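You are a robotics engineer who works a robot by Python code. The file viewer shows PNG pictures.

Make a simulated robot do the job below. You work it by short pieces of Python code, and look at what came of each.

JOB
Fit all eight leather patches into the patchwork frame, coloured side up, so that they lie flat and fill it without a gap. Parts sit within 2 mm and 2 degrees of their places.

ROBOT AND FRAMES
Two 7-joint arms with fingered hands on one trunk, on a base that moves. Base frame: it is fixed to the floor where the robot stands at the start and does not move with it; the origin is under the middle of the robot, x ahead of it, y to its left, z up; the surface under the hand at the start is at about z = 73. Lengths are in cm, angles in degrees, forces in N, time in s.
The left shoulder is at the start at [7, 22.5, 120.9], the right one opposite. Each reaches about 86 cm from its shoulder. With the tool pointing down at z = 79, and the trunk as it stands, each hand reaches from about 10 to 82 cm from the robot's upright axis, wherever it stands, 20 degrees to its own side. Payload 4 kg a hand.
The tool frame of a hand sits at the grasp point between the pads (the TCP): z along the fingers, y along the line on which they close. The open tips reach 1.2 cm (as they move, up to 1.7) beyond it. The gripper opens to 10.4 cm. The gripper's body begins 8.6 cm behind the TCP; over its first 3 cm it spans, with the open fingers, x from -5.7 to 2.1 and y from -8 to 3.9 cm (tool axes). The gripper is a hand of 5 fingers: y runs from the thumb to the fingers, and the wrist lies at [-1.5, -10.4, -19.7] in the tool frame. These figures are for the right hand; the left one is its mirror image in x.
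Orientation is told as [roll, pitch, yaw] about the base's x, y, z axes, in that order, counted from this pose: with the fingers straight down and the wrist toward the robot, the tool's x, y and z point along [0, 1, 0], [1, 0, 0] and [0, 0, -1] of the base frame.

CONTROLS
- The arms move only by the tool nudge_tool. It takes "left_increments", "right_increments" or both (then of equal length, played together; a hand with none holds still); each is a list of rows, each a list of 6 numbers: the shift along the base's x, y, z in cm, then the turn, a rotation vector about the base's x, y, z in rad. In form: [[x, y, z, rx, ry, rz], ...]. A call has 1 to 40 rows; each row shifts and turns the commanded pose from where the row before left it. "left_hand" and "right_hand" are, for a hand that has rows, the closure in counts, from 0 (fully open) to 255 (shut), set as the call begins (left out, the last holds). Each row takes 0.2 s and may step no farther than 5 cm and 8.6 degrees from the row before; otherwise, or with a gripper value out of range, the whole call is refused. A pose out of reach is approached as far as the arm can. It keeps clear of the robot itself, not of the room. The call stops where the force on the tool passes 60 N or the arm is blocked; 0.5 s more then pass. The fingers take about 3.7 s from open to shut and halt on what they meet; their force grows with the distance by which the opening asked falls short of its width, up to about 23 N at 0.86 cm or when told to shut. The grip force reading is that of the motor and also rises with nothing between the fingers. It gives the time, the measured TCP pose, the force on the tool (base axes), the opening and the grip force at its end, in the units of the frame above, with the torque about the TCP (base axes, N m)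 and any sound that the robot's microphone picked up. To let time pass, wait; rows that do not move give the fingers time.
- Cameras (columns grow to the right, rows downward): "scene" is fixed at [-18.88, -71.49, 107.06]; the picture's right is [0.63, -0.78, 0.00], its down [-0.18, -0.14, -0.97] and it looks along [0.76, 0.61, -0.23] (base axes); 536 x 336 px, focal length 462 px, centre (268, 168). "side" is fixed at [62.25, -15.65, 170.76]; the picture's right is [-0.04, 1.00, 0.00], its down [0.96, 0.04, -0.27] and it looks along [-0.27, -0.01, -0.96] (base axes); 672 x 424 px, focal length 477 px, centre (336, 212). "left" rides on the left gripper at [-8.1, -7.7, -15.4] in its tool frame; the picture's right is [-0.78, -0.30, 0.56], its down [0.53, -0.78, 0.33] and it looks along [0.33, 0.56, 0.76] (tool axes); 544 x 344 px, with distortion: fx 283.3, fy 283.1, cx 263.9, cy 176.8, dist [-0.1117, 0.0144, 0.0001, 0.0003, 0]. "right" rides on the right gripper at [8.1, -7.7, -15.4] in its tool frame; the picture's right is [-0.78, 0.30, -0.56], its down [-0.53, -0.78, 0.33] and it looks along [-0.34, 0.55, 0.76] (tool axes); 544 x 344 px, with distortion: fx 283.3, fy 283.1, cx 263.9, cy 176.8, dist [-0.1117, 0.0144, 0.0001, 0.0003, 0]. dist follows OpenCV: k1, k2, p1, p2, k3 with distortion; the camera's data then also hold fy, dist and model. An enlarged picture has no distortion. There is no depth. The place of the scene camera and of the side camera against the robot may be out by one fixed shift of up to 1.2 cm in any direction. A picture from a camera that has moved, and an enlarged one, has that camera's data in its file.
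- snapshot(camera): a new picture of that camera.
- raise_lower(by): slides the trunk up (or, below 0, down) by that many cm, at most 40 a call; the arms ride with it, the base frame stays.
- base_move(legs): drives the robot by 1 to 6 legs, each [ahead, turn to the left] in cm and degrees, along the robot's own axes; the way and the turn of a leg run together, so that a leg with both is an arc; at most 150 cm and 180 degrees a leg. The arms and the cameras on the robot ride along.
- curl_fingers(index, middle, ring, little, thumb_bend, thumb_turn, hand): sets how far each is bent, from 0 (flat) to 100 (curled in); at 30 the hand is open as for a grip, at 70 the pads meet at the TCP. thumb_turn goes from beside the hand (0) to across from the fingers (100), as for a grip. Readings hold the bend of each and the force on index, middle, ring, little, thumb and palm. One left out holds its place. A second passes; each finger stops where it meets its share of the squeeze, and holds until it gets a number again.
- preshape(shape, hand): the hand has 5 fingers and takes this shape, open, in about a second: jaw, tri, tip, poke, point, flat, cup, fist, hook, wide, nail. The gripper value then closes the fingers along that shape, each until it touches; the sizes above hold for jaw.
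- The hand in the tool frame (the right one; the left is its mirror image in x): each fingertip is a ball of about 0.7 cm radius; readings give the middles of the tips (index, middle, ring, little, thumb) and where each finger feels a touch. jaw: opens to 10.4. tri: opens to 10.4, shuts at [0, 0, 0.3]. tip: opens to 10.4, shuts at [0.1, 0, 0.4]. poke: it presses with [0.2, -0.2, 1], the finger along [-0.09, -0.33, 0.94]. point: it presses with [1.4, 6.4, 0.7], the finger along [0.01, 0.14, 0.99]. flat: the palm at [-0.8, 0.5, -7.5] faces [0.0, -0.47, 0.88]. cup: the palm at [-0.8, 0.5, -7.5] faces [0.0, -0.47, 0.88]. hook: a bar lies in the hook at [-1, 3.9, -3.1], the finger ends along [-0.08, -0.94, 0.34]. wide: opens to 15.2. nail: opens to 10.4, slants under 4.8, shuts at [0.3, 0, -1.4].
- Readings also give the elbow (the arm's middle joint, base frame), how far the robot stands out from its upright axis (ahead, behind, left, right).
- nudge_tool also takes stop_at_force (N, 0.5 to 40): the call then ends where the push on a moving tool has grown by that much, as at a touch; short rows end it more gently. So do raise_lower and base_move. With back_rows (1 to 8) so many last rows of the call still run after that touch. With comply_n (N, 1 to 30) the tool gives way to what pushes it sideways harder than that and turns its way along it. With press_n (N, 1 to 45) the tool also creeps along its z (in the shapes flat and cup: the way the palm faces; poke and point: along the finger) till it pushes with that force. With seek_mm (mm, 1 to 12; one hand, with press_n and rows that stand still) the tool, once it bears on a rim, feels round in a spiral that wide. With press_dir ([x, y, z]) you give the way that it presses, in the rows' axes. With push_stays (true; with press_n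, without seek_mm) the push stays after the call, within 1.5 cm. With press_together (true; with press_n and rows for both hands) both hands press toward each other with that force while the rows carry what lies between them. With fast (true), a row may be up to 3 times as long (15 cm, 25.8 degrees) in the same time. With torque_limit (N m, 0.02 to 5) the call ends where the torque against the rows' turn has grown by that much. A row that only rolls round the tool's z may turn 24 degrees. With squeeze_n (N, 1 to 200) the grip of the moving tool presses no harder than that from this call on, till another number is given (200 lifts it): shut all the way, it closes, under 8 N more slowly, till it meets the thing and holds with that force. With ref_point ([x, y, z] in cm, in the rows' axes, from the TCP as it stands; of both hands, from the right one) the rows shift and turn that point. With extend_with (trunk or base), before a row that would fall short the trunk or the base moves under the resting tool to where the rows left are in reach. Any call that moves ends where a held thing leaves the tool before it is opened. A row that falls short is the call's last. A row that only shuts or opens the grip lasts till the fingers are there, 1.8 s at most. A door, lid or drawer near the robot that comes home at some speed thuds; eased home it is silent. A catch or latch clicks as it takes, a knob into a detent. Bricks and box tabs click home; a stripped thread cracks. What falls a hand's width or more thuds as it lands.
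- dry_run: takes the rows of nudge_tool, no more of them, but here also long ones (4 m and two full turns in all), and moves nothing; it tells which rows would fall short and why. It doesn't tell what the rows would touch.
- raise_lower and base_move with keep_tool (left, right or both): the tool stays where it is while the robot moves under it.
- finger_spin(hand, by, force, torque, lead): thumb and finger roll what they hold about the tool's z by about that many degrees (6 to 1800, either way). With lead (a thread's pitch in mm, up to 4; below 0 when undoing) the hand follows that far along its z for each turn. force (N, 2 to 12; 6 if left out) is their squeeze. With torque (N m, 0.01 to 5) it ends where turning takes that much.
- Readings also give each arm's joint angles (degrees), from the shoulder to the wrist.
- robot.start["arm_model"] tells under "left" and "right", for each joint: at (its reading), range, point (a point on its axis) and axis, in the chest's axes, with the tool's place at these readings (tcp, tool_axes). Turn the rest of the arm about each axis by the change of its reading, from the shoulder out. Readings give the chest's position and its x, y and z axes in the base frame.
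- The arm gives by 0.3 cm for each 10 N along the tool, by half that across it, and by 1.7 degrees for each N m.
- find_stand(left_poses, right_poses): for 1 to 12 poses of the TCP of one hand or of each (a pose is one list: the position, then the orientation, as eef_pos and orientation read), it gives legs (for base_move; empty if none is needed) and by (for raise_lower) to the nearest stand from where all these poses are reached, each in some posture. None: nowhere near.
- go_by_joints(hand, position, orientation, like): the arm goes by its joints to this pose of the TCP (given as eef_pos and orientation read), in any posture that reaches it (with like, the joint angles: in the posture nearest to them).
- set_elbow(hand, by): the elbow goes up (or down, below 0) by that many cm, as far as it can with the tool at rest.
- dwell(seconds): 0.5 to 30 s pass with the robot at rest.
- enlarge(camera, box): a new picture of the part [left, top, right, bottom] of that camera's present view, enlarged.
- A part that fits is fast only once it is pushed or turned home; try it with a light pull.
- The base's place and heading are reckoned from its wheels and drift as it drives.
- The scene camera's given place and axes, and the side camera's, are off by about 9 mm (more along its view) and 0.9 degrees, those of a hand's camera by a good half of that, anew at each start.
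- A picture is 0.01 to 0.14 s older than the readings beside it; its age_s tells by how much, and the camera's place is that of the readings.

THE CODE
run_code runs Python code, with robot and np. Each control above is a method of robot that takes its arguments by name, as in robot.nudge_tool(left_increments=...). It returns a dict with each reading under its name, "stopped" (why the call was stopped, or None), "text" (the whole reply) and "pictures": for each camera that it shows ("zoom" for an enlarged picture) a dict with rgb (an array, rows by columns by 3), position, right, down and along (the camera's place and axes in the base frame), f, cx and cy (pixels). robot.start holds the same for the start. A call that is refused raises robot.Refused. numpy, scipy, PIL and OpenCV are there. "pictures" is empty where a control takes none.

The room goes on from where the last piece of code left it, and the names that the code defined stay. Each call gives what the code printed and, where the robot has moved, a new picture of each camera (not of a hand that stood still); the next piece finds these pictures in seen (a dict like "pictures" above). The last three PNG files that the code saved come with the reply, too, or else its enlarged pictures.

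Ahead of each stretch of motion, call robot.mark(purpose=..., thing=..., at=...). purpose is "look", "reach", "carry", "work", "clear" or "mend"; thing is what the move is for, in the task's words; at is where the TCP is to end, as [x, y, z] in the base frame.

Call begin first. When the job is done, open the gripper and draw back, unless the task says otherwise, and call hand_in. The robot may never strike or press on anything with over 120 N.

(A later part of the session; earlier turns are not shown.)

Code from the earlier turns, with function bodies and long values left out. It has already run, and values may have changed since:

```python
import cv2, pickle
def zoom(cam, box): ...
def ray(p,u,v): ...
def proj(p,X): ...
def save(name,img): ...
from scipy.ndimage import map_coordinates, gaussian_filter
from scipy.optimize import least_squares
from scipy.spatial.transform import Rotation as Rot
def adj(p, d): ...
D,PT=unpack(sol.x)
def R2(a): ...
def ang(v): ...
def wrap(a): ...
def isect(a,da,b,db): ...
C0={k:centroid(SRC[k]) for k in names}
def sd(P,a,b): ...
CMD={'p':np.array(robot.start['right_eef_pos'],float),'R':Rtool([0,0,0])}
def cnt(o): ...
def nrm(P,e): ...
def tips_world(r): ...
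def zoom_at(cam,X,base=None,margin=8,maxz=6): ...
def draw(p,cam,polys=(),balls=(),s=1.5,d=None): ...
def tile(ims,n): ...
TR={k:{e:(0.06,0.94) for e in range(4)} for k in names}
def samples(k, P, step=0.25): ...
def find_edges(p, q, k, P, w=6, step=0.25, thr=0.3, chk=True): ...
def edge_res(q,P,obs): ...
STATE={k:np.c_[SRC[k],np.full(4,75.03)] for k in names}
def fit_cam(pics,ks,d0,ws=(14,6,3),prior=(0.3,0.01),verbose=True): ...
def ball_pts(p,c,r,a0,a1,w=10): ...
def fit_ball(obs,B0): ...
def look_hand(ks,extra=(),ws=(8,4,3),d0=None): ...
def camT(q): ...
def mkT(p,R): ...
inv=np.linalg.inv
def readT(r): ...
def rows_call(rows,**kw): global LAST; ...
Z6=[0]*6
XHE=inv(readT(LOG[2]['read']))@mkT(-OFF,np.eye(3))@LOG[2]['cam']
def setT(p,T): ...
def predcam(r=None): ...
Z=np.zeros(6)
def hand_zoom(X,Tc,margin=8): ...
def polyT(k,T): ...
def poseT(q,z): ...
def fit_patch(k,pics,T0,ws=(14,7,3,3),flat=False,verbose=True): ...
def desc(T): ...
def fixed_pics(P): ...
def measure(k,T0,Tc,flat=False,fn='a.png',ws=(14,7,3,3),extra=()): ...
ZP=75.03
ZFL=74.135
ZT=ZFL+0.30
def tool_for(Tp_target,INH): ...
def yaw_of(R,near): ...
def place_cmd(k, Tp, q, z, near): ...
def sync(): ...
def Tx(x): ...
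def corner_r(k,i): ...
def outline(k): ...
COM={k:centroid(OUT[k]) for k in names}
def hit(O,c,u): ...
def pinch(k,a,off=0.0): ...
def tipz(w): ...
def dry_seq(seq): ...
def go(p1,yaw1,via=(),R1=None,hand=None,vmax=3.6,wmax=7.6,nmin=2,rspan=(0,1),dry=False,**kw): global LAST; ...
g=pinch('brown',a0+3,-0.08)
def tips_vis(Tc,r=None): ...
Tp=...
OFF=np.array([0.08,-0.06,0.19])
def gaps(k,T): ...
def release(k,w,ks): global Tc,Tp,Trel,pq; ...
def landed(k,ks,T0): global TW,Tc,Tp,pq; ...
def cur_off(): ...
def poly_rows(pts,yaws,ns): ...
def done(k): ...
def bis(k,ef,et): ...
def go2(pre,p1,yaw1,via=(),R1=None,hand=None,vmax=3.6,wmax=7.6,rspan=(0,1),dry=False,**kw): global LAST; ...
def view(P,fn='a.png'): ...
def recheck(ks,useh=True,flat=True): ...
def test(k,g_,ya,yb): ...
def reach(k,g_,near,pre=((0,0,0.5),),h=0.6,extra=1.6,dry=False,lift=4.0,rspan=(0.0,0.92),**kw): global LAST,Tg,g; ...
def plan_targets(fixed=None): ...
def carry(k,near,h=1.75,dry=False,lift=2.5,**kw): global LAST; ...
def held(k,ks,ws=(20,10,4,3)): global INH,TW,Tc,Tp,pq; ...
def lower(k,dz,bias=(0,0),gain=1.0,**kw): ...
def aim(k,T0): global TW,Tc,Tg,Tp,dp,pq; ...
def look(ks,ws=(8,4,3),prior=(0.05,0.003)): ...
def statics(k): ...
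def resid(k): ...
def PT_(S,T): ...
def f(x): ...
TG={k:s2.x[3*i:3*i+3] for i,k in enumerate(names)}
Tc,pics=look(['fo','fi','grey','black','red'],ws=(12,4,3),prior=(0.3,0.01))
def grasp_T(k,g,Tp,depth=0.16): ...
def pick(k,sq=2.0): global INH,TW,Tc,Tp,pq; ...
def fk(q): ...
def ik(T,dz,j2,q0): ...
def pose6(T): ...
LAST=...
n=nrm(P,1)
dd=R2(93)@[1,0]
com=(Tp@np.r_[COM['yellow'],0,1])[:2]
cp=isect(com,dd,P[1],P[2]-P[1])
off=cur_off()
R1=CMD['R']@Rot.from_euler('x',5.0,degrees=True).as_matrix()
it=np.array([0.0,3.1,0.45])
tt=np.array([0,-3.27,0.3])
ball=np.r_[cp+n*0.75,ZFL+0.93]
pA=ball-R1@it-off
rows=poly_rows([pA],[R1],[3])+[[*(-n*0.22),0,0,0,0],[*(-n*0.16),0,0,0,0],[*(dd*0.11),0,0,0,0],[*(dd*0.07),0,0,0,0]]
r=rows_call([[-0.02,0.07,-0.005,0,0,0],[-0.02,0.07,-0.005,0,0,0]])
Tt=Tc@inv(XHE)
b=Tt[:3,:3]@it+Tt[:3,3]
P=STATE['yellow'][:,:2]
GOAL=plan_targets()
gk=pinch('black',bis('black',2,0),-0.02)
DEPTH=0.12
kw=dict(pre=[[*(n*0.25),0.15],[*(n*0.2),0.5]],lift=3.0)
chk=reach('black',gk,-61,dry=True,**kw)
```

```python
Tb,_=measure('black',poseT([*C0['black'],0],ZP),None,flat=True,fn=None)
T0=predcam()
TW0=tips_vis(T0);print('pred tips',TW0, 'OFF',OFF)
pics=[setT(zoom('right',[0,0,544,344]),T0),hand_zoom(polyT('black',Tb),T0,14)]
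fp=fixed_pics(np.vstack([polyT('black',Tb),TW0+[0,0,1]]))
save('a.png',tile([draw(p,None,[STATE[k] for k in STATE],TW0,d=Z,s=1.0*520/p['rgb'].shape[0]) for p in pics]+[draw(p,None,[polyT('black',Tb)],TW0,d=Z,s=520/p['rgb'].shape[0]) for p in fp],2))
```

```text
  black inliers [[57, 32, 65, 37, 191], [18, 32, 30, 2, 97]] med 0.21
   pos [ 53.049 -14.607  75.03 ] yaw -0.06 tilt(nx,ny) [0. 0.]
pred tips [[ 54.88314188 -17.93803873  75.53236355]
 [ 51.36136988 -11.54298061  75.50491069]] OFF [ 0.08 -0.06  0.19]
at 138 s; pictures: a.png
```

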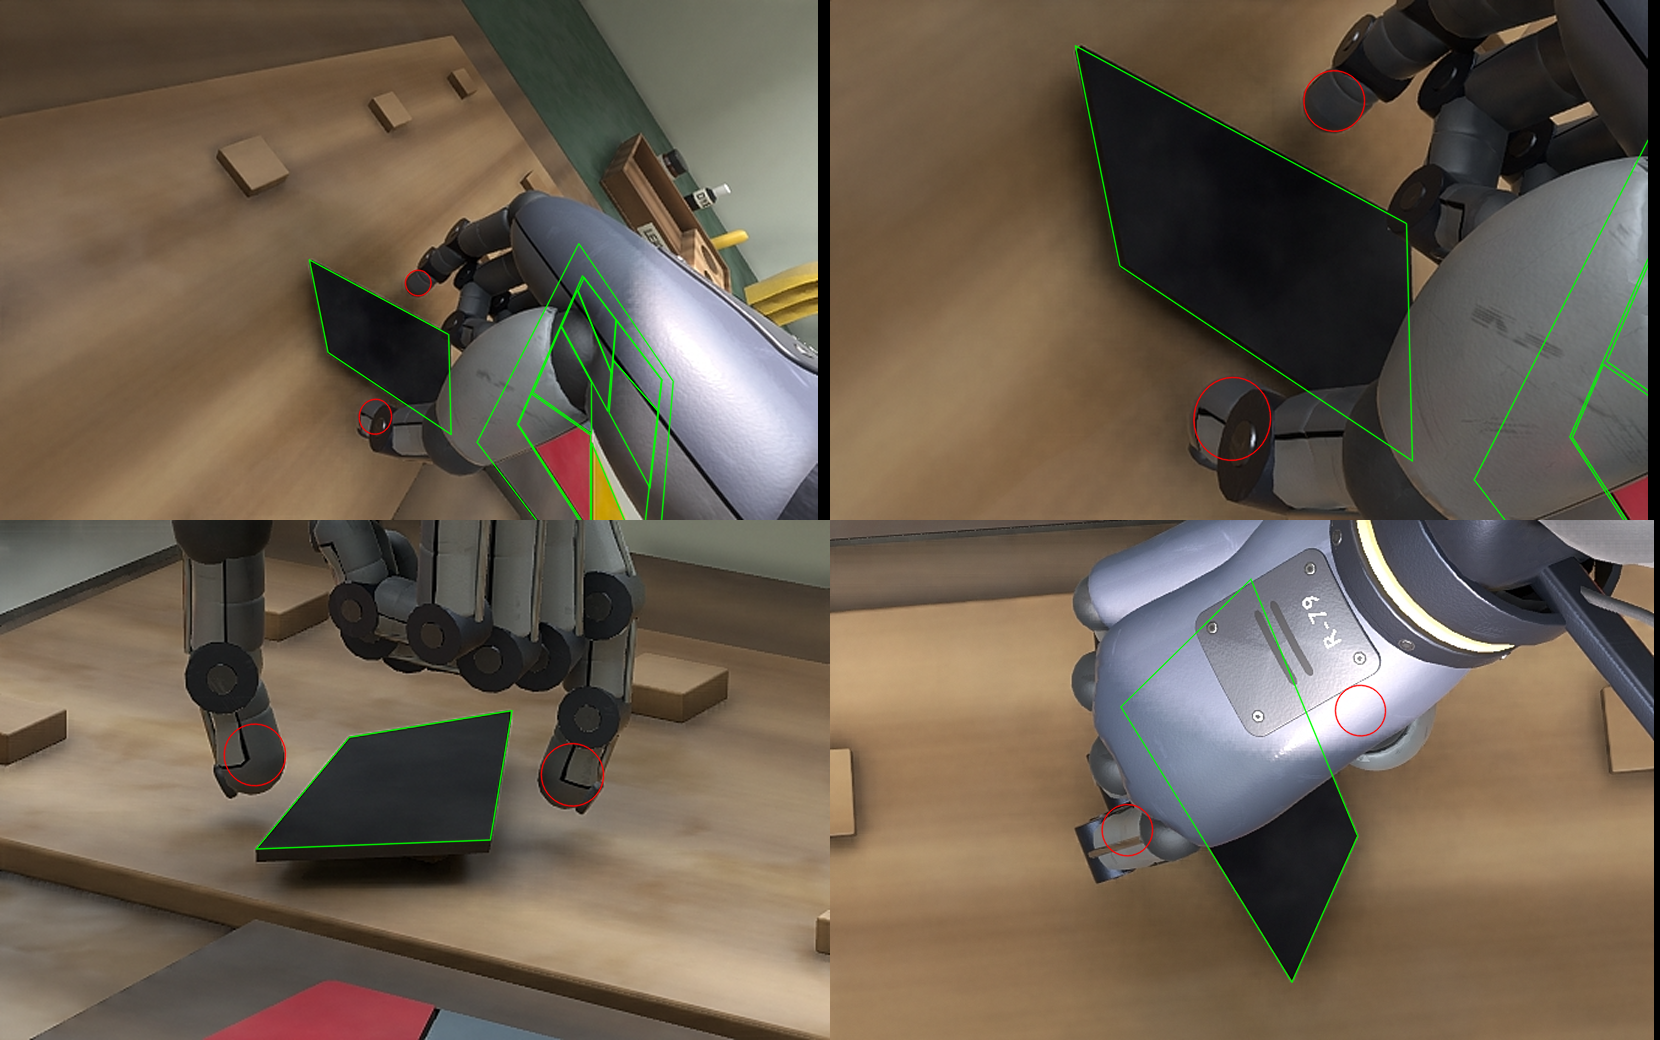

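```python
print(TR['black'])
TH=0.30
def silh(k,T,q):
    # list of (P, edges) for silhouette
    P=polyT(k,T);Pb=P-TH*T[:3,2];c=P.mean(0);vis=[]
    for e in range(4):
        a,b=P[e],P[(e+1)%4];n=np.cross(b-a,T[:3,2]);n/=np.linalg.norm(n)
        if n@(a-c)<0:n=-n
        vis.append(n@(q['position']-(a+b)/2)>0)
    return np.array(vis)
def sil_edges(p,q,k,T,w):
    vis=silh(k,T,q);out=[]
    for lv in(0,1):
        P=polyT(k,T)-lv*TH*T[:3,2]
        e,t,uv=find_edges(p,q,k,P,w=w,step=0.12,thr=0.5)
        m=vis[e]==bool(lv) if len(e) else np.zeros(0,bool)
        out.append((e[m],t[m],uv[m]))
    return out
def sil_res(q,k,T,O):
    return np.concatenate([edge_res(q,polyT(k,T)-lv*TH*T[:3,2],o) if len(o[0]) else np.zeros(0) for lv,o in enumerate(O)])
def cam_black(Tb,T0,prior=(0.2,0.003),ws=(14,7,3,3)):
    P=polyT('black',Tb)
    ph=hand_zoom(P,T0,14);pa=setT(zoom('right',[254,161,544,344]),T0)
    d=np.zeros(6)
    for w in ws:
        O=sil_edges(ph,adj(ph,d),'black',Tb,w)
        O2=[(k,find_edges(pa,adj(pa,d),k,STATE[k],w=max(3,w*0.6))) for k in ['fo','fi','red','yellow']];O2=[o for o in O2 if len(o[1][0])>3]
        f=lambda x:np.concatenate([sil_res(adj(ph,x),'black',Tb,O)]+[edge_res(adj(pa,x),STATE[k],o) for k,o in O2]+[x[:3]/prior[0],x[3:]/prior[1]])
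        s=least_squares(f,d,loss='cauchy',f_scale=max(0.5,w/6),x_scale=[1,1,1,.05,.05,.05]);d=s.x
    rr=sil_res(adj(ph,d),'black',Tb,O);ee=np.r_[O[0][0],O[1][0]]
    print('cam',np.round(d[:3],3),np.round(np.degrees(d[3:]),2),[(int((ee==e).sum()),round(float(np.median(rr[ee==e])),2)) if (ee==e).any() else None for e in range(4)],[(k,int((abs(edge_res(adj(pa,d),STATE[k],o))<1).sum())) for k,o in O2])
    return camT(adj(ph,d)),[adj(ph,d),adj(pa,d)]
Tc,pp=cam_black(Tb,predcam())
TW=tips_vis(Tc);print(np.round((TW-Tb[:3,3])@Tb[:3,:3],3),cur_off())
Tg=grasp_T('black',g,Tb,DEPTH);dp=Tg[:3,3]-(Tc@inv(XHE))[:3,3];print(dp)
ps=adj(zoom_at('scene',TW),D['scene'])
save('a.png',tile([draw(p,None,[polyT('black',Tb),polyT('black',Tb)-[0,0,TH]]+[STATE[k] for k in ['fo','fi','red','yellow']],TW,d=Z,s=520/p['rgb'].shape[0]) for p in pp+[ps]]+[draw(ps,None,d=Z,s=520/ps['rgb'].shape[0])],2))
```

```text
{0: (0.06, 0.94), 1: (0.06, 0.94), 2: (0.06, 0.94), 3: (0.06, 0.94)}
cam [-0.113  0.349 -0.566] [ 1.26 -0.09  0.19] [(34, 0.13), (12, -0.05), (63, 0.0), (12, -0.18)] [('fo', 14), ('fi', 25), ('red', 31), ('yellow', 30)]
[[ 1.996 -2.907  0.86 ]
 [-1.598  3.446  0.706]] [0.25853928 0.36189283 0.46143727]
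[-0.11006452 -0.34022178 -0.87143727]
at 138 s; pictures: a.png
```

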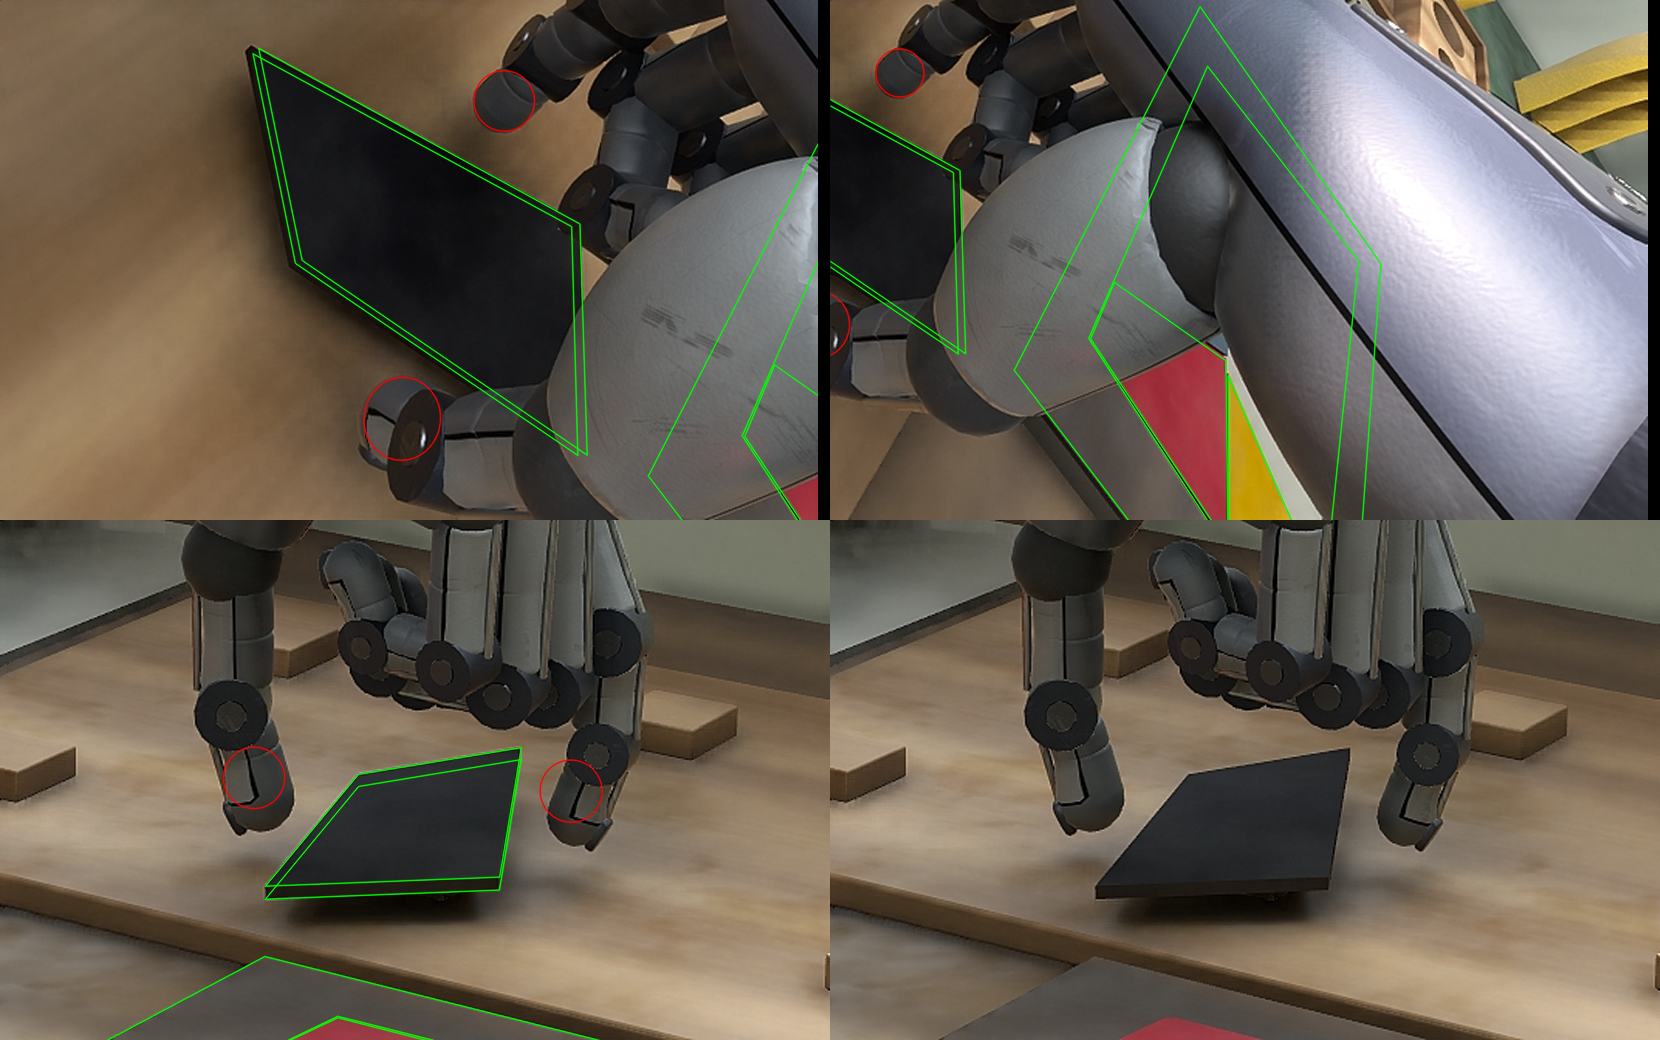

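```python
def scene_balls(TWp,arcs=((95,200),(-10,95)),w=9):
    ps=adj(zoom_at('scene',TWp),D['scene']);obs=[]
    for B,r,a in zip(TWp,(0.7,0.8),arcs):
        c=proj(ps,B)-0.5;rp=ps['f']*r/((B-ps['position'])@ps['along'])
        obs.append(ball_pts(ps,c,rp,*a,w=w))
    return ps,obs
def ball_res(ps,obs,TWp):
    r=[]
    for uv,B,rad in zip(obs,TWp,(0.7,0.8)):
        d=ray(ps,*uv.T);d/=np.linalg.norm(d,axis=1)[:,None]
        r.append((np.linalg.norm(np.cross(d,B-ps['position']),axis=1)-rad)*ps['f']/((B-ps['position'])@ps['along']))
    return np.concatenate(r)
def cam_black(Tb,T0,prior=(0.2,0.003),ws=(14,7,3,3),wb=1.0,ks=['fo','fi','red','yellow']):
    P=polyT('black',Tb)
    ph=hand_zoom(P,T0,14);pa=setT(zoom('right',[254,161,544,344]),T0)
    ps,obs=scene_balls(tips_vis(T0))
    d=np.zeros(6)
    for w in ws:
        O=find_edges(ph,adj(ph,d),'black',P,w=w,step=0.12)
        O2=[(k,find_edges(pa,adj(pa,d),k,STATE[k],w=max(3,w*0.6))) for k in ks];O2=[o for o in O2 if len(o[1][0])>3]
        f=lambda x:np.concatenate([edge_res(adj(ph,x),P,O)]+[edge_res(adj(pa,x),STATE[k],o) for k,o in O2]+[wb*ball_res(ps,obs,tips_vis(camT(adj(ph,x)))),x[:3]/prior[0],x[3:]/prior[1]])
        s=least_squares(f,d,loss='cauchy',f_scale=max(0.5,w/6),x_scale=[1,1,1,.05,.05,.05]);d=s.x
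    rr=edge_res(adj(ph,d),P,O);ee=O[0];br=ball_res(ps,obs,tips_vis(camT(adj(ph,d))))
    print('cam',np.round(d[:3],3),np.round(np.degrees(d[3:]),2),[(int((ee==e).sum()),round(float(np.median(rr[ee==e])),2)) if (ee==e).any() else None for e in range(4)],[(k,int((abs(edge_res(adj(pa,d),STATE[k],o))<1).sum())) for k,o in O2],'balls',np.round(br[::3],1))
    return camT(adj(ph,d)),[adj(ph,d),adj(pa,d),ps],obs
T0=mkT(np.array([-0.03,0.03,-0.07]),np.eye(3))@predcam()
for wb in (0.01,1.0):
    Tc,pp,obs=cam_black(Tb,T0,wb=wb)
    TW=tips_vis(Tc);print(np.round((TW-Tb[:3,3])@Tb[:3,:3],3).tolist(),cur_off())
    Tg=grasp_T('black',g,Tb,DEPTH);dp=Tg[:3,3]-(Tc@inv(XHE))[:3,3];print(dp)
ims=[draw(p,None,[polyT('black',Tb)]+[STATE[k] for k in ['fo','fi','red','yellow']],TW,d=Z,s=520/p['rgb'].shape[0]) for p in pp]
im=draw(pp[2],None,d=Z,s=520/pp[2]['rgb'].shape[0]);s_=520/pp[2]['rgb'].shape[0]
for o in obs:
    for u in o: cv2.circle(im,tuple(np.round(u*s_).astype(int)),1,(255,255,0),-1)
save('a.png',tile(ims+[im],2))
```

```text
cam [-0.286  0.159 -0.022] [0.66 0.72 0.19] [(31, 0.04), (11, 0.09), (63, 0.02), (14, -0.03)] [('fo', 29), ('fi', 26), ('red', 33), ('yellow', 30)] balls [ 1.5  1.9  2.7  2.4  2.1  1.9  1.9  1.4  1.1 -3.  -3.  -2.9 -2.5 -2.7
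 -2.1 -1.5 -0.6]
[[1.882, -3.278, 0.454], [-1.643, 3.113, 0.304]] [0.18217836 0.01236178 0.0576538 ]
[-0.0337036   0.00930927 -0.4676538 ]
cam [-0.156  0.034 -0.066] [0.28 0.3  0.08] [(32, 0.03), (11, 0.08), (63, 0.08), (12, -0.08)] [('fo', 24), ('fi', 24), ('red', 37), ('yellow', 30)] balls [ 2.2  2.5  3.1  2.6  2.1  1.7  1.5  0.7  0.2 -2.5 -1.9 -1.2 -0.3 -0.2
  0.7  1.5  2. ]
[[1.887, -3.246, 0.476], [-1.64, 3.146, 0.396]] [0.18711745 0.04169341 0.11408139]
[-0.03864269 -0.02002236 -0.52408139]
at 138 s; pictures: a.png
```

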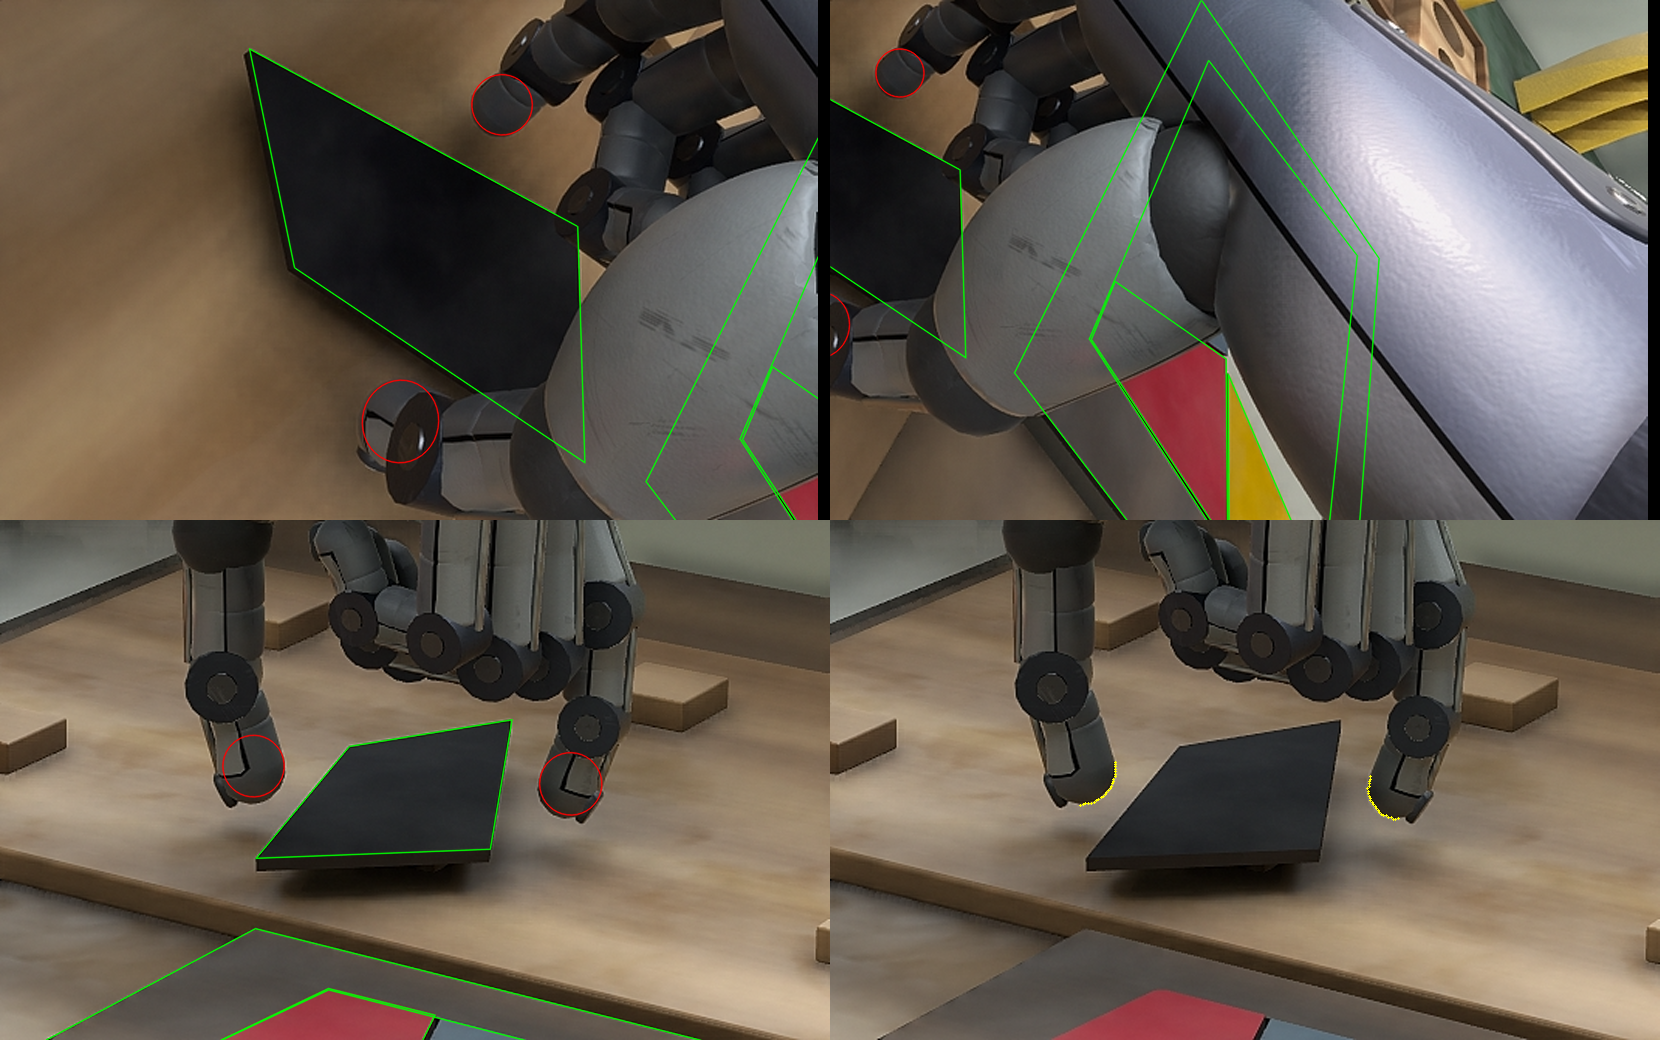

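```python
off_prev=cur_off().copy()
go(CMD['p']+[0,0,-0.53],CMD['yaw'],R1=CMD['R'],vmax=1.2)
T0=mkT(np.array([0.02,0.06,-0.07]),np.eye(3))@predcam()
Tc,pp,obs=cam_black(Tb,T0,wb=1.0)
TW=tips_vis(Tc);print(np.round((TW-Tb[:3,3])@Tb[:3,:3],3).tolist(),cur_off())
Tg=grasp_T('black',g,Tb,DEPTH);dp=Tg[:3,3]-(Tc@inv(XHE))[:3,3];print(dp)
ims=[draw(p,None,[polyT('black',Tb)]+[STATE[k] for k in ['fo','fi','red','yellow']],TW,d=Z,s=520/p['rgb'].shape[0]) for p in pp]
save('a.png',tile([ims[0],ims[2]],2))
```

```text
{'t': 138.6, 'stopped': None, 'eef_pos': [53.15, -14.71, 75.21], 'orientation': [0.0, -1.0, -61.0], 'ft_force': [-0.4, -0.1, 0.1], 'opening': 5.72, 'grasp_force': 0.1, 'finger forces': [0.0, 0.0, 0.1, 0.1, 0.0, 0.1], 'joint angles': [18.6, -1.7, -29.4, 72.7, -30.4, -89.6, 89.7]} tips [0.0, 3.57, 0.38] [0.02, -3.73, 0.28] chest [0.04, 0.06, 127.43]
 rows 3 meas-cmd [0.14 0.06 0.06] [ 0.2   0.11 -0.09]
cam [-0.058  0.114 -0.046] [0.15 0.21 0.05] [(31, 0.07), (9, 0.09), (60, 0.09), (9, 0.02)] [('fo', 27), ('fi', 25), ('red', 41), ('yellow', 29)] balls [ 2.   2.5  2.3  2.4  2.2  1.4  1.1 -0.  -0.  -2.8 -1.4 -1.4 -0.2  0.1
  0.9  1.6  1.6]
[[1.877, -3.179, 0.005], [-1.648, 3.214, -0.053]] [0.1780016  0.1075396  0.18377194]
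[-0.02952683 -0.08586855 -0.06377194]
at 139 s; pictures: scene, right, side, a.png
```

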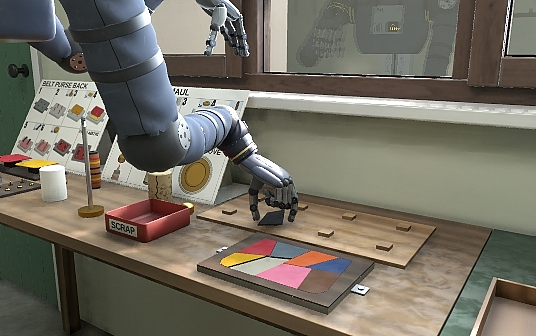

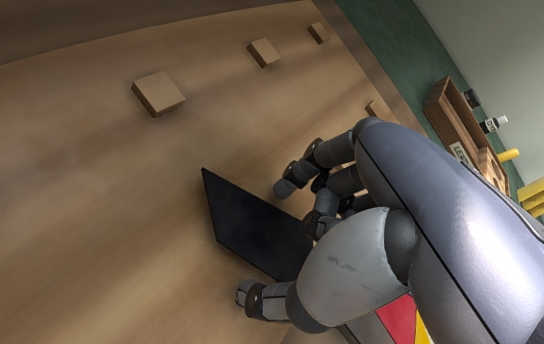

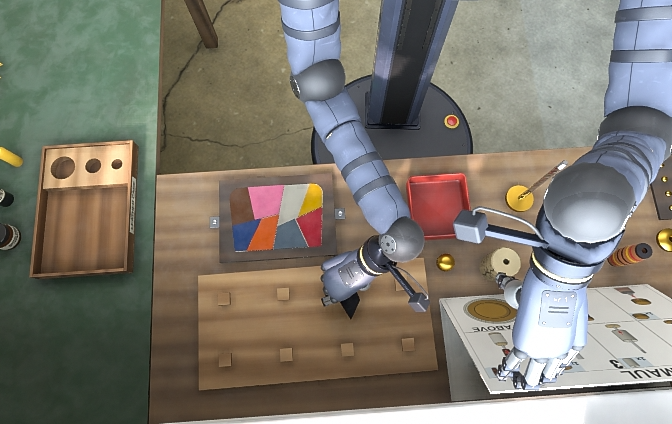

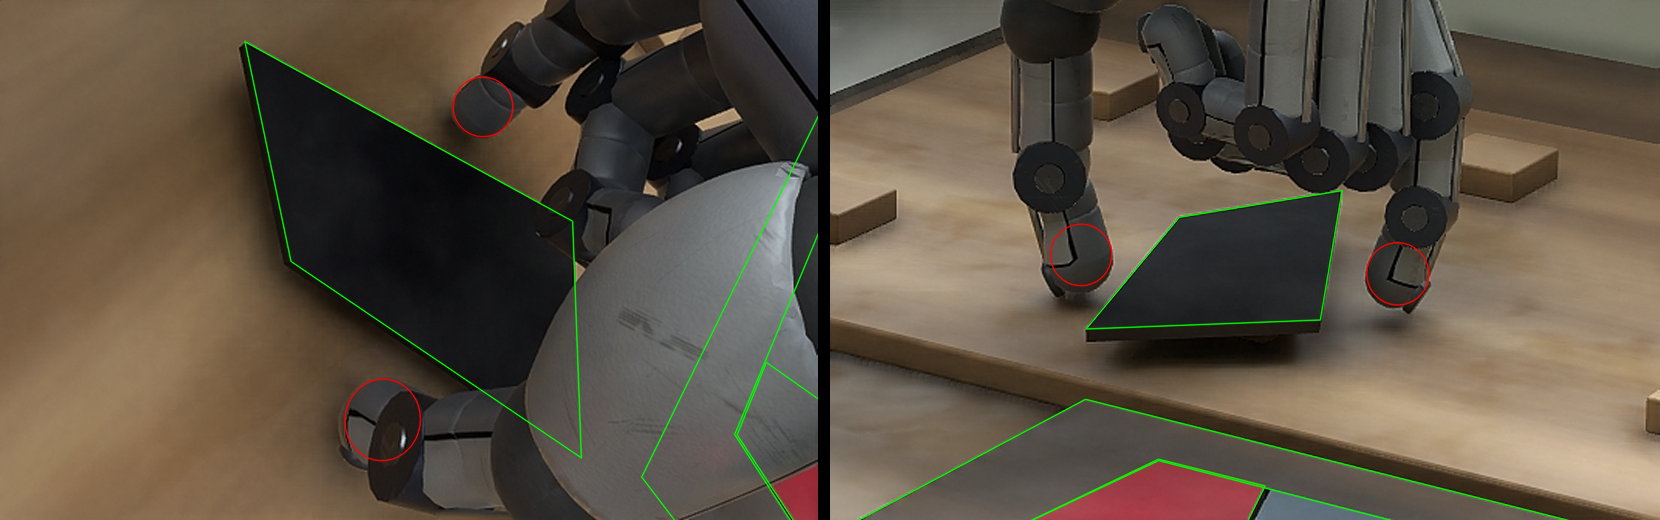

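```python
c=np.array([-0.02,-0.05,-0.06]);Tprev=Tc.copy();rp=readT(LAST)
r=rows_call([[*c,0,0,0],Z6,Z6],right_hand=255,squeeze_n=2.0);print(r.get('right_touch'),r.get('right_mean force'))
Tb,pq=measure('black',Tb,None,fn=None,ws=(20,10,5,3))
T0=mkT(np.array([0.0,0.09,-0.07]),np.eye(3))@predcam()
Tc,pp,obs=cam_black(Tb,T0,wb=0.3)
TW=tips_vis(Tc);print(np.round((TW-Tb[:3,3])@Tb[:3,:3],3).tolist(),cur_off())
INH=inv(Tc@inv(XHE))@Tb;print('in hand',desc(INH))
ims=[draw(p,None,[polyT('black',Tb)],TW,d=Z,s=520/p['rgb'].shape[0]) for p in (pp[0],pp[2])]+[draw(p,None,d=Z,s=520/p['rgb'].shape[0]) for p in (pp[0],pp[2])]
save('a.png',tile(ims,2))
```

```text
{'t': 140.2, 'stopped': None, 'eef_pos': [53.03, -14.63, 75.05], 'orientation': [0.0, -1.0, -61.0], 'ft_force': [0.4, 0.5, 0.5], 'opening': 3.86, 'grasp_force': 2.3, 'finger forces': [2.7, 0.1, 0.0, 0.0, 2.8, 0.0], 'joint angles': [18.6, -1.7, -29.4, 72.6, -30.4, -89.5, 89.8]} tips [0.0, 2.45, 0.39] [0.0, -2.91, 0.34] chest [0.04, 0.06, 127.43]
 meas-cmd [ 0.04  0.19 -0.04] [ 0.2   0.11 -0.09]
[[-0.14, 1.87, 0.52], None, None, None, [-0.12, -2.18, 0.32]] [0.17, 0.09, 0.11]
  black inliers [[35, 29, 49, 25, 154], [17, 32, 30, 3, 95]] med 0.17
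   pos [ 53.006 -14.555  75.061] yaw -0.41 tilt(nx,ny) [ 0.19 -0.07]
cam [ 0.013 -0.068 -0.02 ] [0.15 0.21 0.06] [(10, 0.14), (6, -0.01), (61, 0.03), (4, 0.25)] [('fo', 34), ('fi', 27), ('red', 39), ('yellow', 25)] balls [  2.1   2.4   2.    1.6   1.9  -1.   -2.4  -3.6  -2.5 -10.6  -8.5  -5.6
  -3.6   6.5   1.6  -7.   -3.4]
[[1.369, -2.27, -0.131], [-1.261, 2.4, -0.212]] [0.17497366 0.13107575 0.16580986]
in hand pos [-0.079 -0.196  0.194] yaw 29.37 tilt(nx,ny) [0.05 1.41]
at 140 s; pictures: scene, right, side, a.png
```

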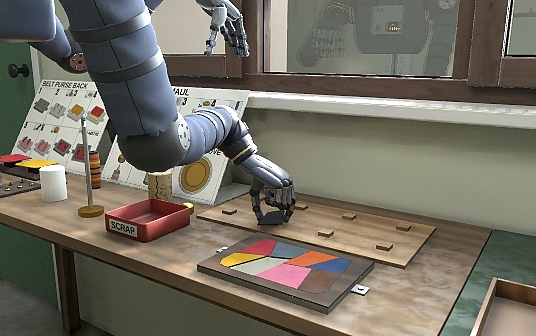

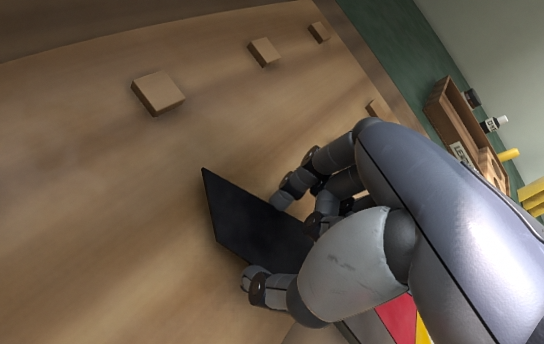

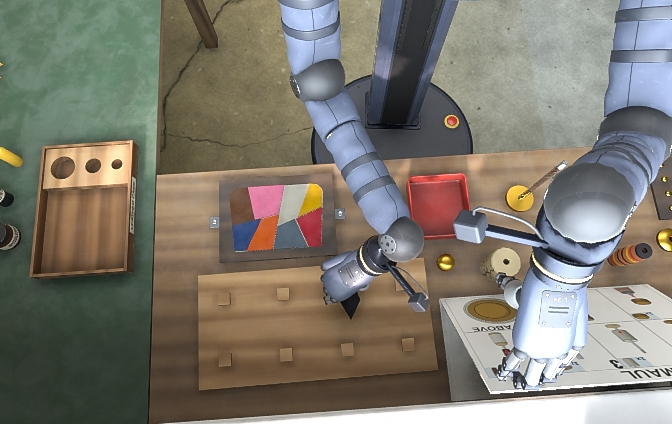

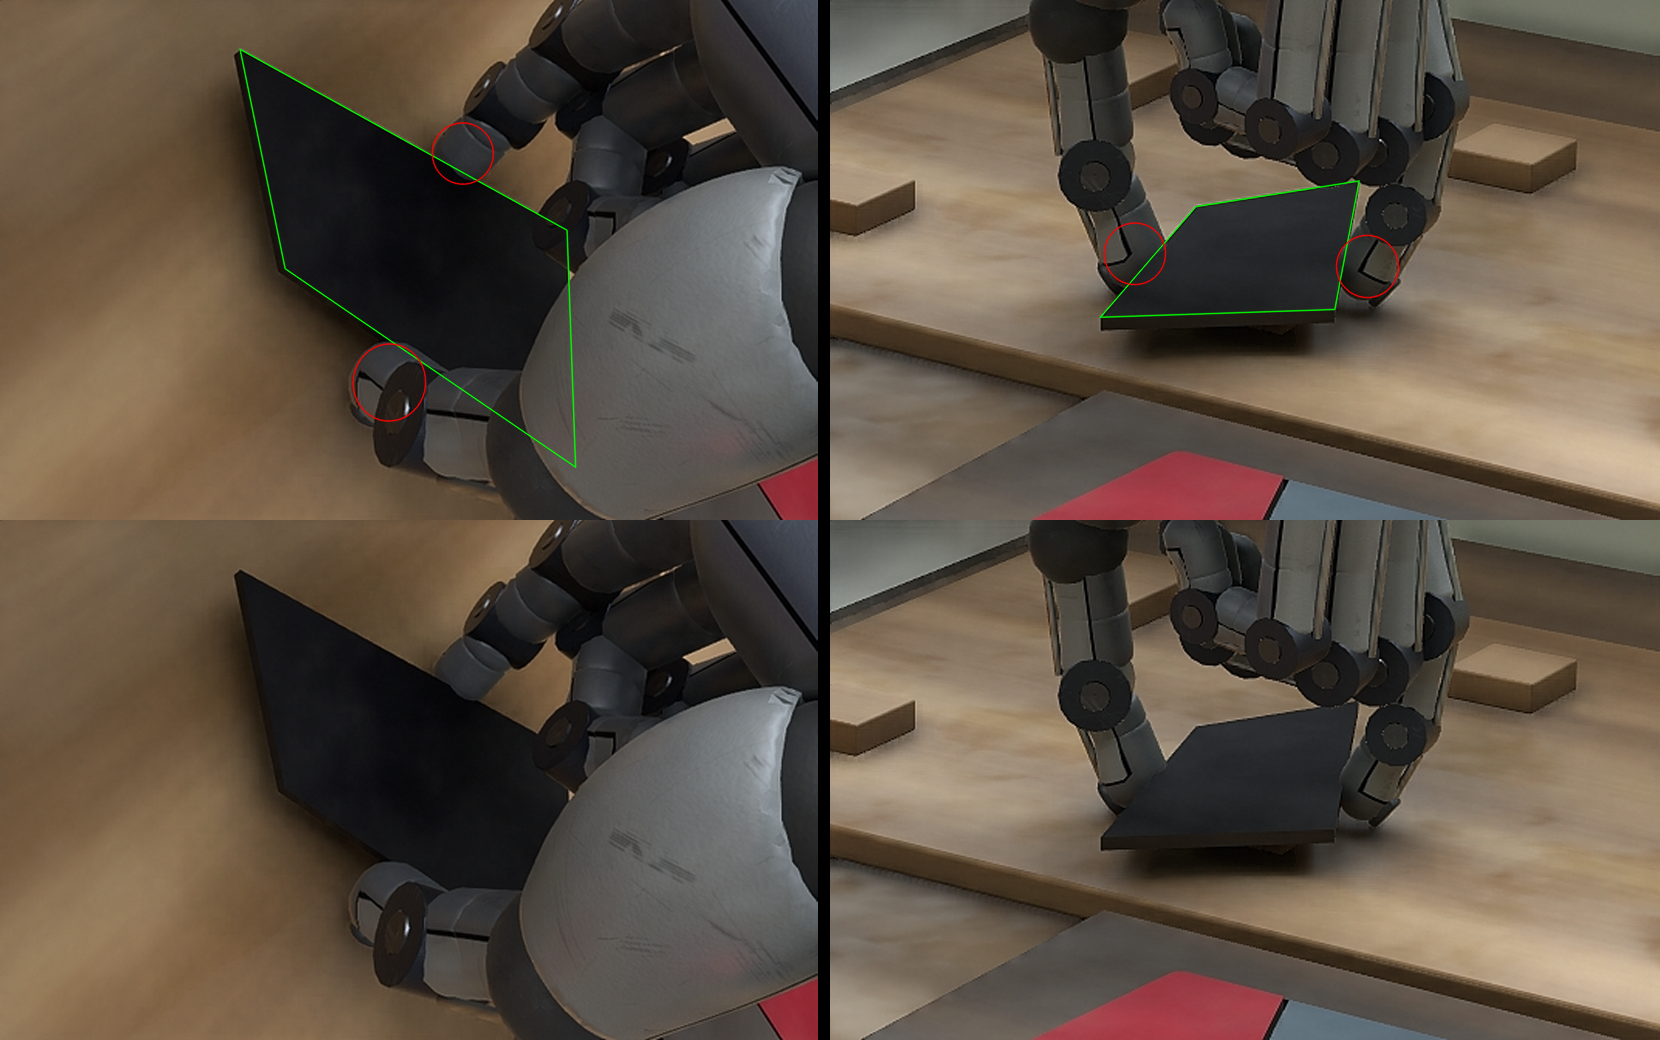

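```python
Tp=Tb.copy();STATE['black']=polyT('black',Tp)
GOAL=plan_targets();print(GOAL['black']-TG['black'],gaps('black',poseT(GOAL['black'],ZT)))
dr=carry('black',-102,h=1.95,lift=2.2,dry=True);print(dr)
assert 'short' not in dr[2] or 'no row' in dr[2].lower() or 'none' in dr[2].lower()
carry('black',-102,h=1.95,lift=2.2,squeeze_n=1.5)
```

```text
[ 0.0097138  -0.07816909 -0.01035188] {'F0': [0.76, 0.82], 'grey': [0.64, 1.0], 'orange': [0.95, 0.96], 'pink': [1.57, 1.57], 'yellow': [1.36, 1.09]}
(13, np.float64(-101.34284473404614), 'every row is in reach')
{'t': 143.2, 'stopped': None, 'eef_pos': [34.88, -26.27, 76.48], 'orientation': [0.5, -1.4, -101.3], 'ft_force': [0.4, 0.1, -0.2], 'opening': 3.63, 'grasp_force': 0.8, 'finger forces': [2.5, 0.1, 0.1, 0.0, 2.4, 0.0], 'joint angles': [-6.0, 2.6, -14.9, 102.9, -35.7, -111.0, 107.6]} tips [0.0, 2.45, 0.39] [-0.05, -2.81, 0.41] chest [0.03, 0.05, 127.4]
[[-0.12, 1.92, 0.34], None, None, None, [-0.11, -2.34, 0.36]]
 cam [ 0.033 -0.135  0.156] [-0.09  0.06 -0.01] n 2139 inl 0.97 med 0.15
  black inliers [[6, 0, 58, 2, 103], [44, 14, 40, 36, 143], [19, 32, 41, 2, 111]] med 0.21
   pos [ 34.916 -26.278  76.367] yaw -39.80 tilt(nx,ny) [0.16 1.33]
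in hand pos [-0.022 -0.231  0.253] yaw 28.44 tilt(nx,ny) [0.31 0.03]
tips in patch [[1.297, -2.347, -0.136], [-1.252, 2.254, -0.159]] bottoms [75.59 75.35] vis-cmd [ 0.056 -0.065  0.171]
to goal [-0.06   0.013] -0.93 {'F0': [1.56, 0.8], 'grey': [0.02, -0.25], 'orange': [1.38, 1.75], 'pink': [0.95, 1.97], 'yellow': [0.88, 1.85]}
at 143 s; pictures: scene, right, side, a.png
```

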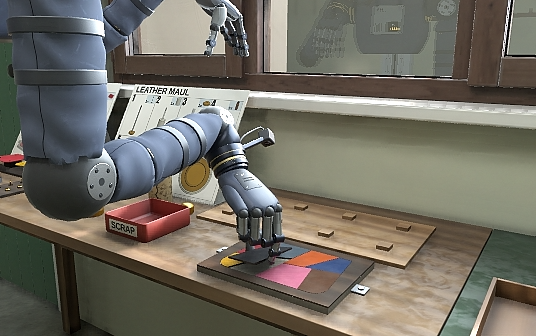

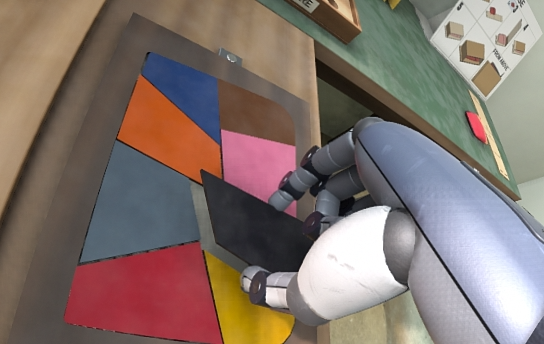

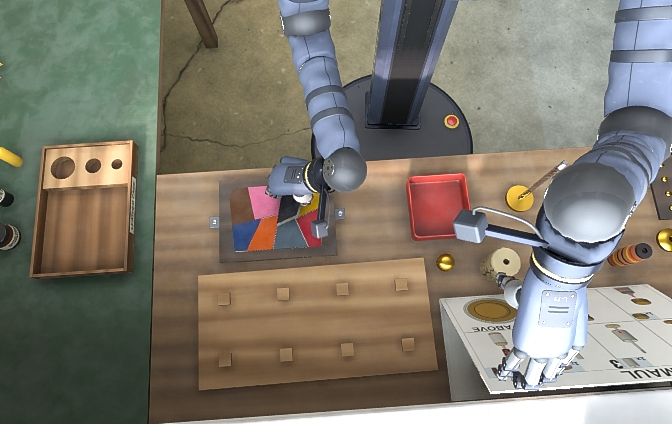

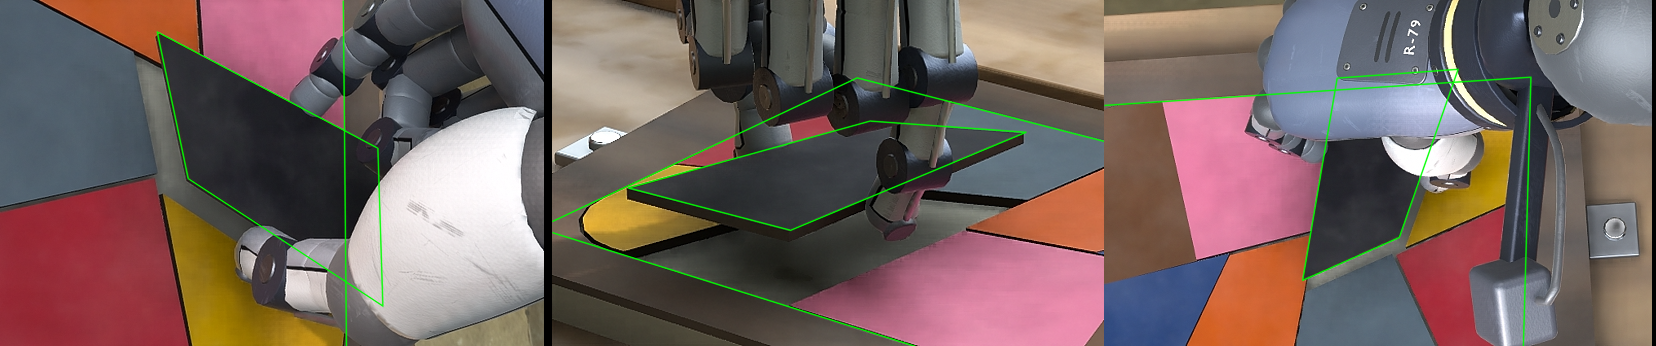

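```python
def sil_edges(p,q,k,T,w):
    vis=silh(k,T,q);out=[]
    im=p['rgb'].astype(np.float32)@np.array([.299,.587,.114],np.float32)
    for lv in(0,1):
        P=polyT(k,T)-lv*TH*T[:3,2]
        e,t=samples(k,P,0.12);m=vis[e]==bool(lv);e,t=e[m],t[m]
        if len(e)==0: out.append((e,t,np.zeros((0,2))));continue
        A=P[e];B=P[(e+1)%4];X=A+(B-A)*t[:,None];d=(B-A)/np.linalg.norm(B-A,axis=1)[:,None];n3=np.c_[-d[:,1],d[:,0],0*d[:,0]]
        c=proj(q,X)-0.5;du=proj(q,X+0.05*d)-0.5-c;du/=np.linalg.norm(du,axis=1)[:,None]
        nu=np.c_[-du[:,1],du[:,0]];nu*=np.sign(((proj(q,X+0.05*n3)-0.5-c)*nu).sum(1))[:,None]
        s=np.arange(-w-3,w+1.01,0.25)
        Q=c[:,None,None,:]+s[None,:,None,None]*nu[:,None,None,:]+np.array([-2,-1,0,1,2.])[None,None,:,None]*du[:,None,None,:]
        L=map_coordinates(im,[Q[...,1],Q[...,0]],order=1,mode='nearest').mean(2);G=L[:,4:]-L[:,:-4];sg=s[2:-2];keep=[];uv=[]
        for j,g_ in enumerate(G):
            i=int(np.argmax(g_))
            if i<10 or i>len(g_)-4 or g_[i]<10 or L[j,:max(2,i-6)].max()>75: continue
            lo=i-3;hi=i+4;ww=np.clip(g_[lo:hi]-0.5*g_[i],0,None);keep.append(j);uv.append(c[j]+0.5+nu[j]*(ww@sg[lo:hi])/ww.sum())
        out.append((e[keep],t[keep],np.array(uv).reshape(-1,2)))
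    return out
def fit_black(pics,T0,ws=(8,4,3,3),k='black'):
    T=T0.copy();mk=lambda x,T: mkT(T[:3,3]+x[:3],Rot.from_rotvec(x[3:]).as_matrix()@T[:3,:3])
    for w in ws:
        O=[(p,sil_edges(p,p,k,T,w)) for p in pics]
        f=lambda x:np.concatenate([sil_res(p,k,mk(x,T),o) for p,o in O]+[x*np.array([1,1,1,10,10,5])])
        s=least_squares(f,np.zeros(6),loss='cauchy',f_scale=max(0.4,w/7));T=mk(s.x,T)
    for p,o in O:
        rr=sil_res(p,k,T,o);ee=np.r_[o[0][0],o[1][0]]
        print('  ',[(int(((ee==e)&(abs(rr)<1.2)).sum()),round(float(np.median(rr[(ee==e)&(abs(rr)<1.2)])),2)) if ((ee==e)&(abs(rr)<1.2)).any() else None for e in range(4)])
    print(desc(T));return T
def held_black(first=True):
    global Tp,INH,TW
    if first: held('black',statics('black'))
    Tp=fit_black(pq,Tp);INH=inv(Tc@inv(XHE))@Tp;print('in hand',desc(INH))
    print('SIL to goal',np.round(GOAL['black'][:2]-Tp[:2,3],3),round(wrap(GOAL['black'][2]-ang(Tp[:2,0])),2),gaps('black',Tp))
    P=polyT('black',Tp);gam=lambda p:dict(p,rgb=(255*(p['rgb']/255.)**0.55).astype(np.uint8))
    save('a.png',tile([draw(gam(p),None,[P,P-TH*Tp[:3,2]],d=Z,s=346/p['rgb'].shape[0]) for p in pq]+[draw(gam(p),None,d=Z,s=346/p['rgb'].shape[0]) for p in pq],3))
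held_black(False)
```

```text
[(18, 0.24), (31, -0.14), (55, 0.11), None]
   [(38, 0.04), (14, -0.01), (43, 0.1), (24, 0.02)]
   [(19, 0.48), (32, 0.11), (40, -0.01), None]
pos [ 34.836 -26.278  76.377] yaw -39.71 tilt(nx,ny) [0.21 1.17]
in hand pos [-0.1   -0.216  0.242] yaw 28.35 tilt(nx,ny) [0.39 0.17]
SIL to goal [0.02  0.013] -1.02 {'F0': [0.79, -0.06], 'grey': [0.72, 0.39], 'orange': [1.36, 1.76], 'pink': [0.82, 1.94], 'yellow': [1.05, 2.14]}
at 143 s; pictures: a.png
```

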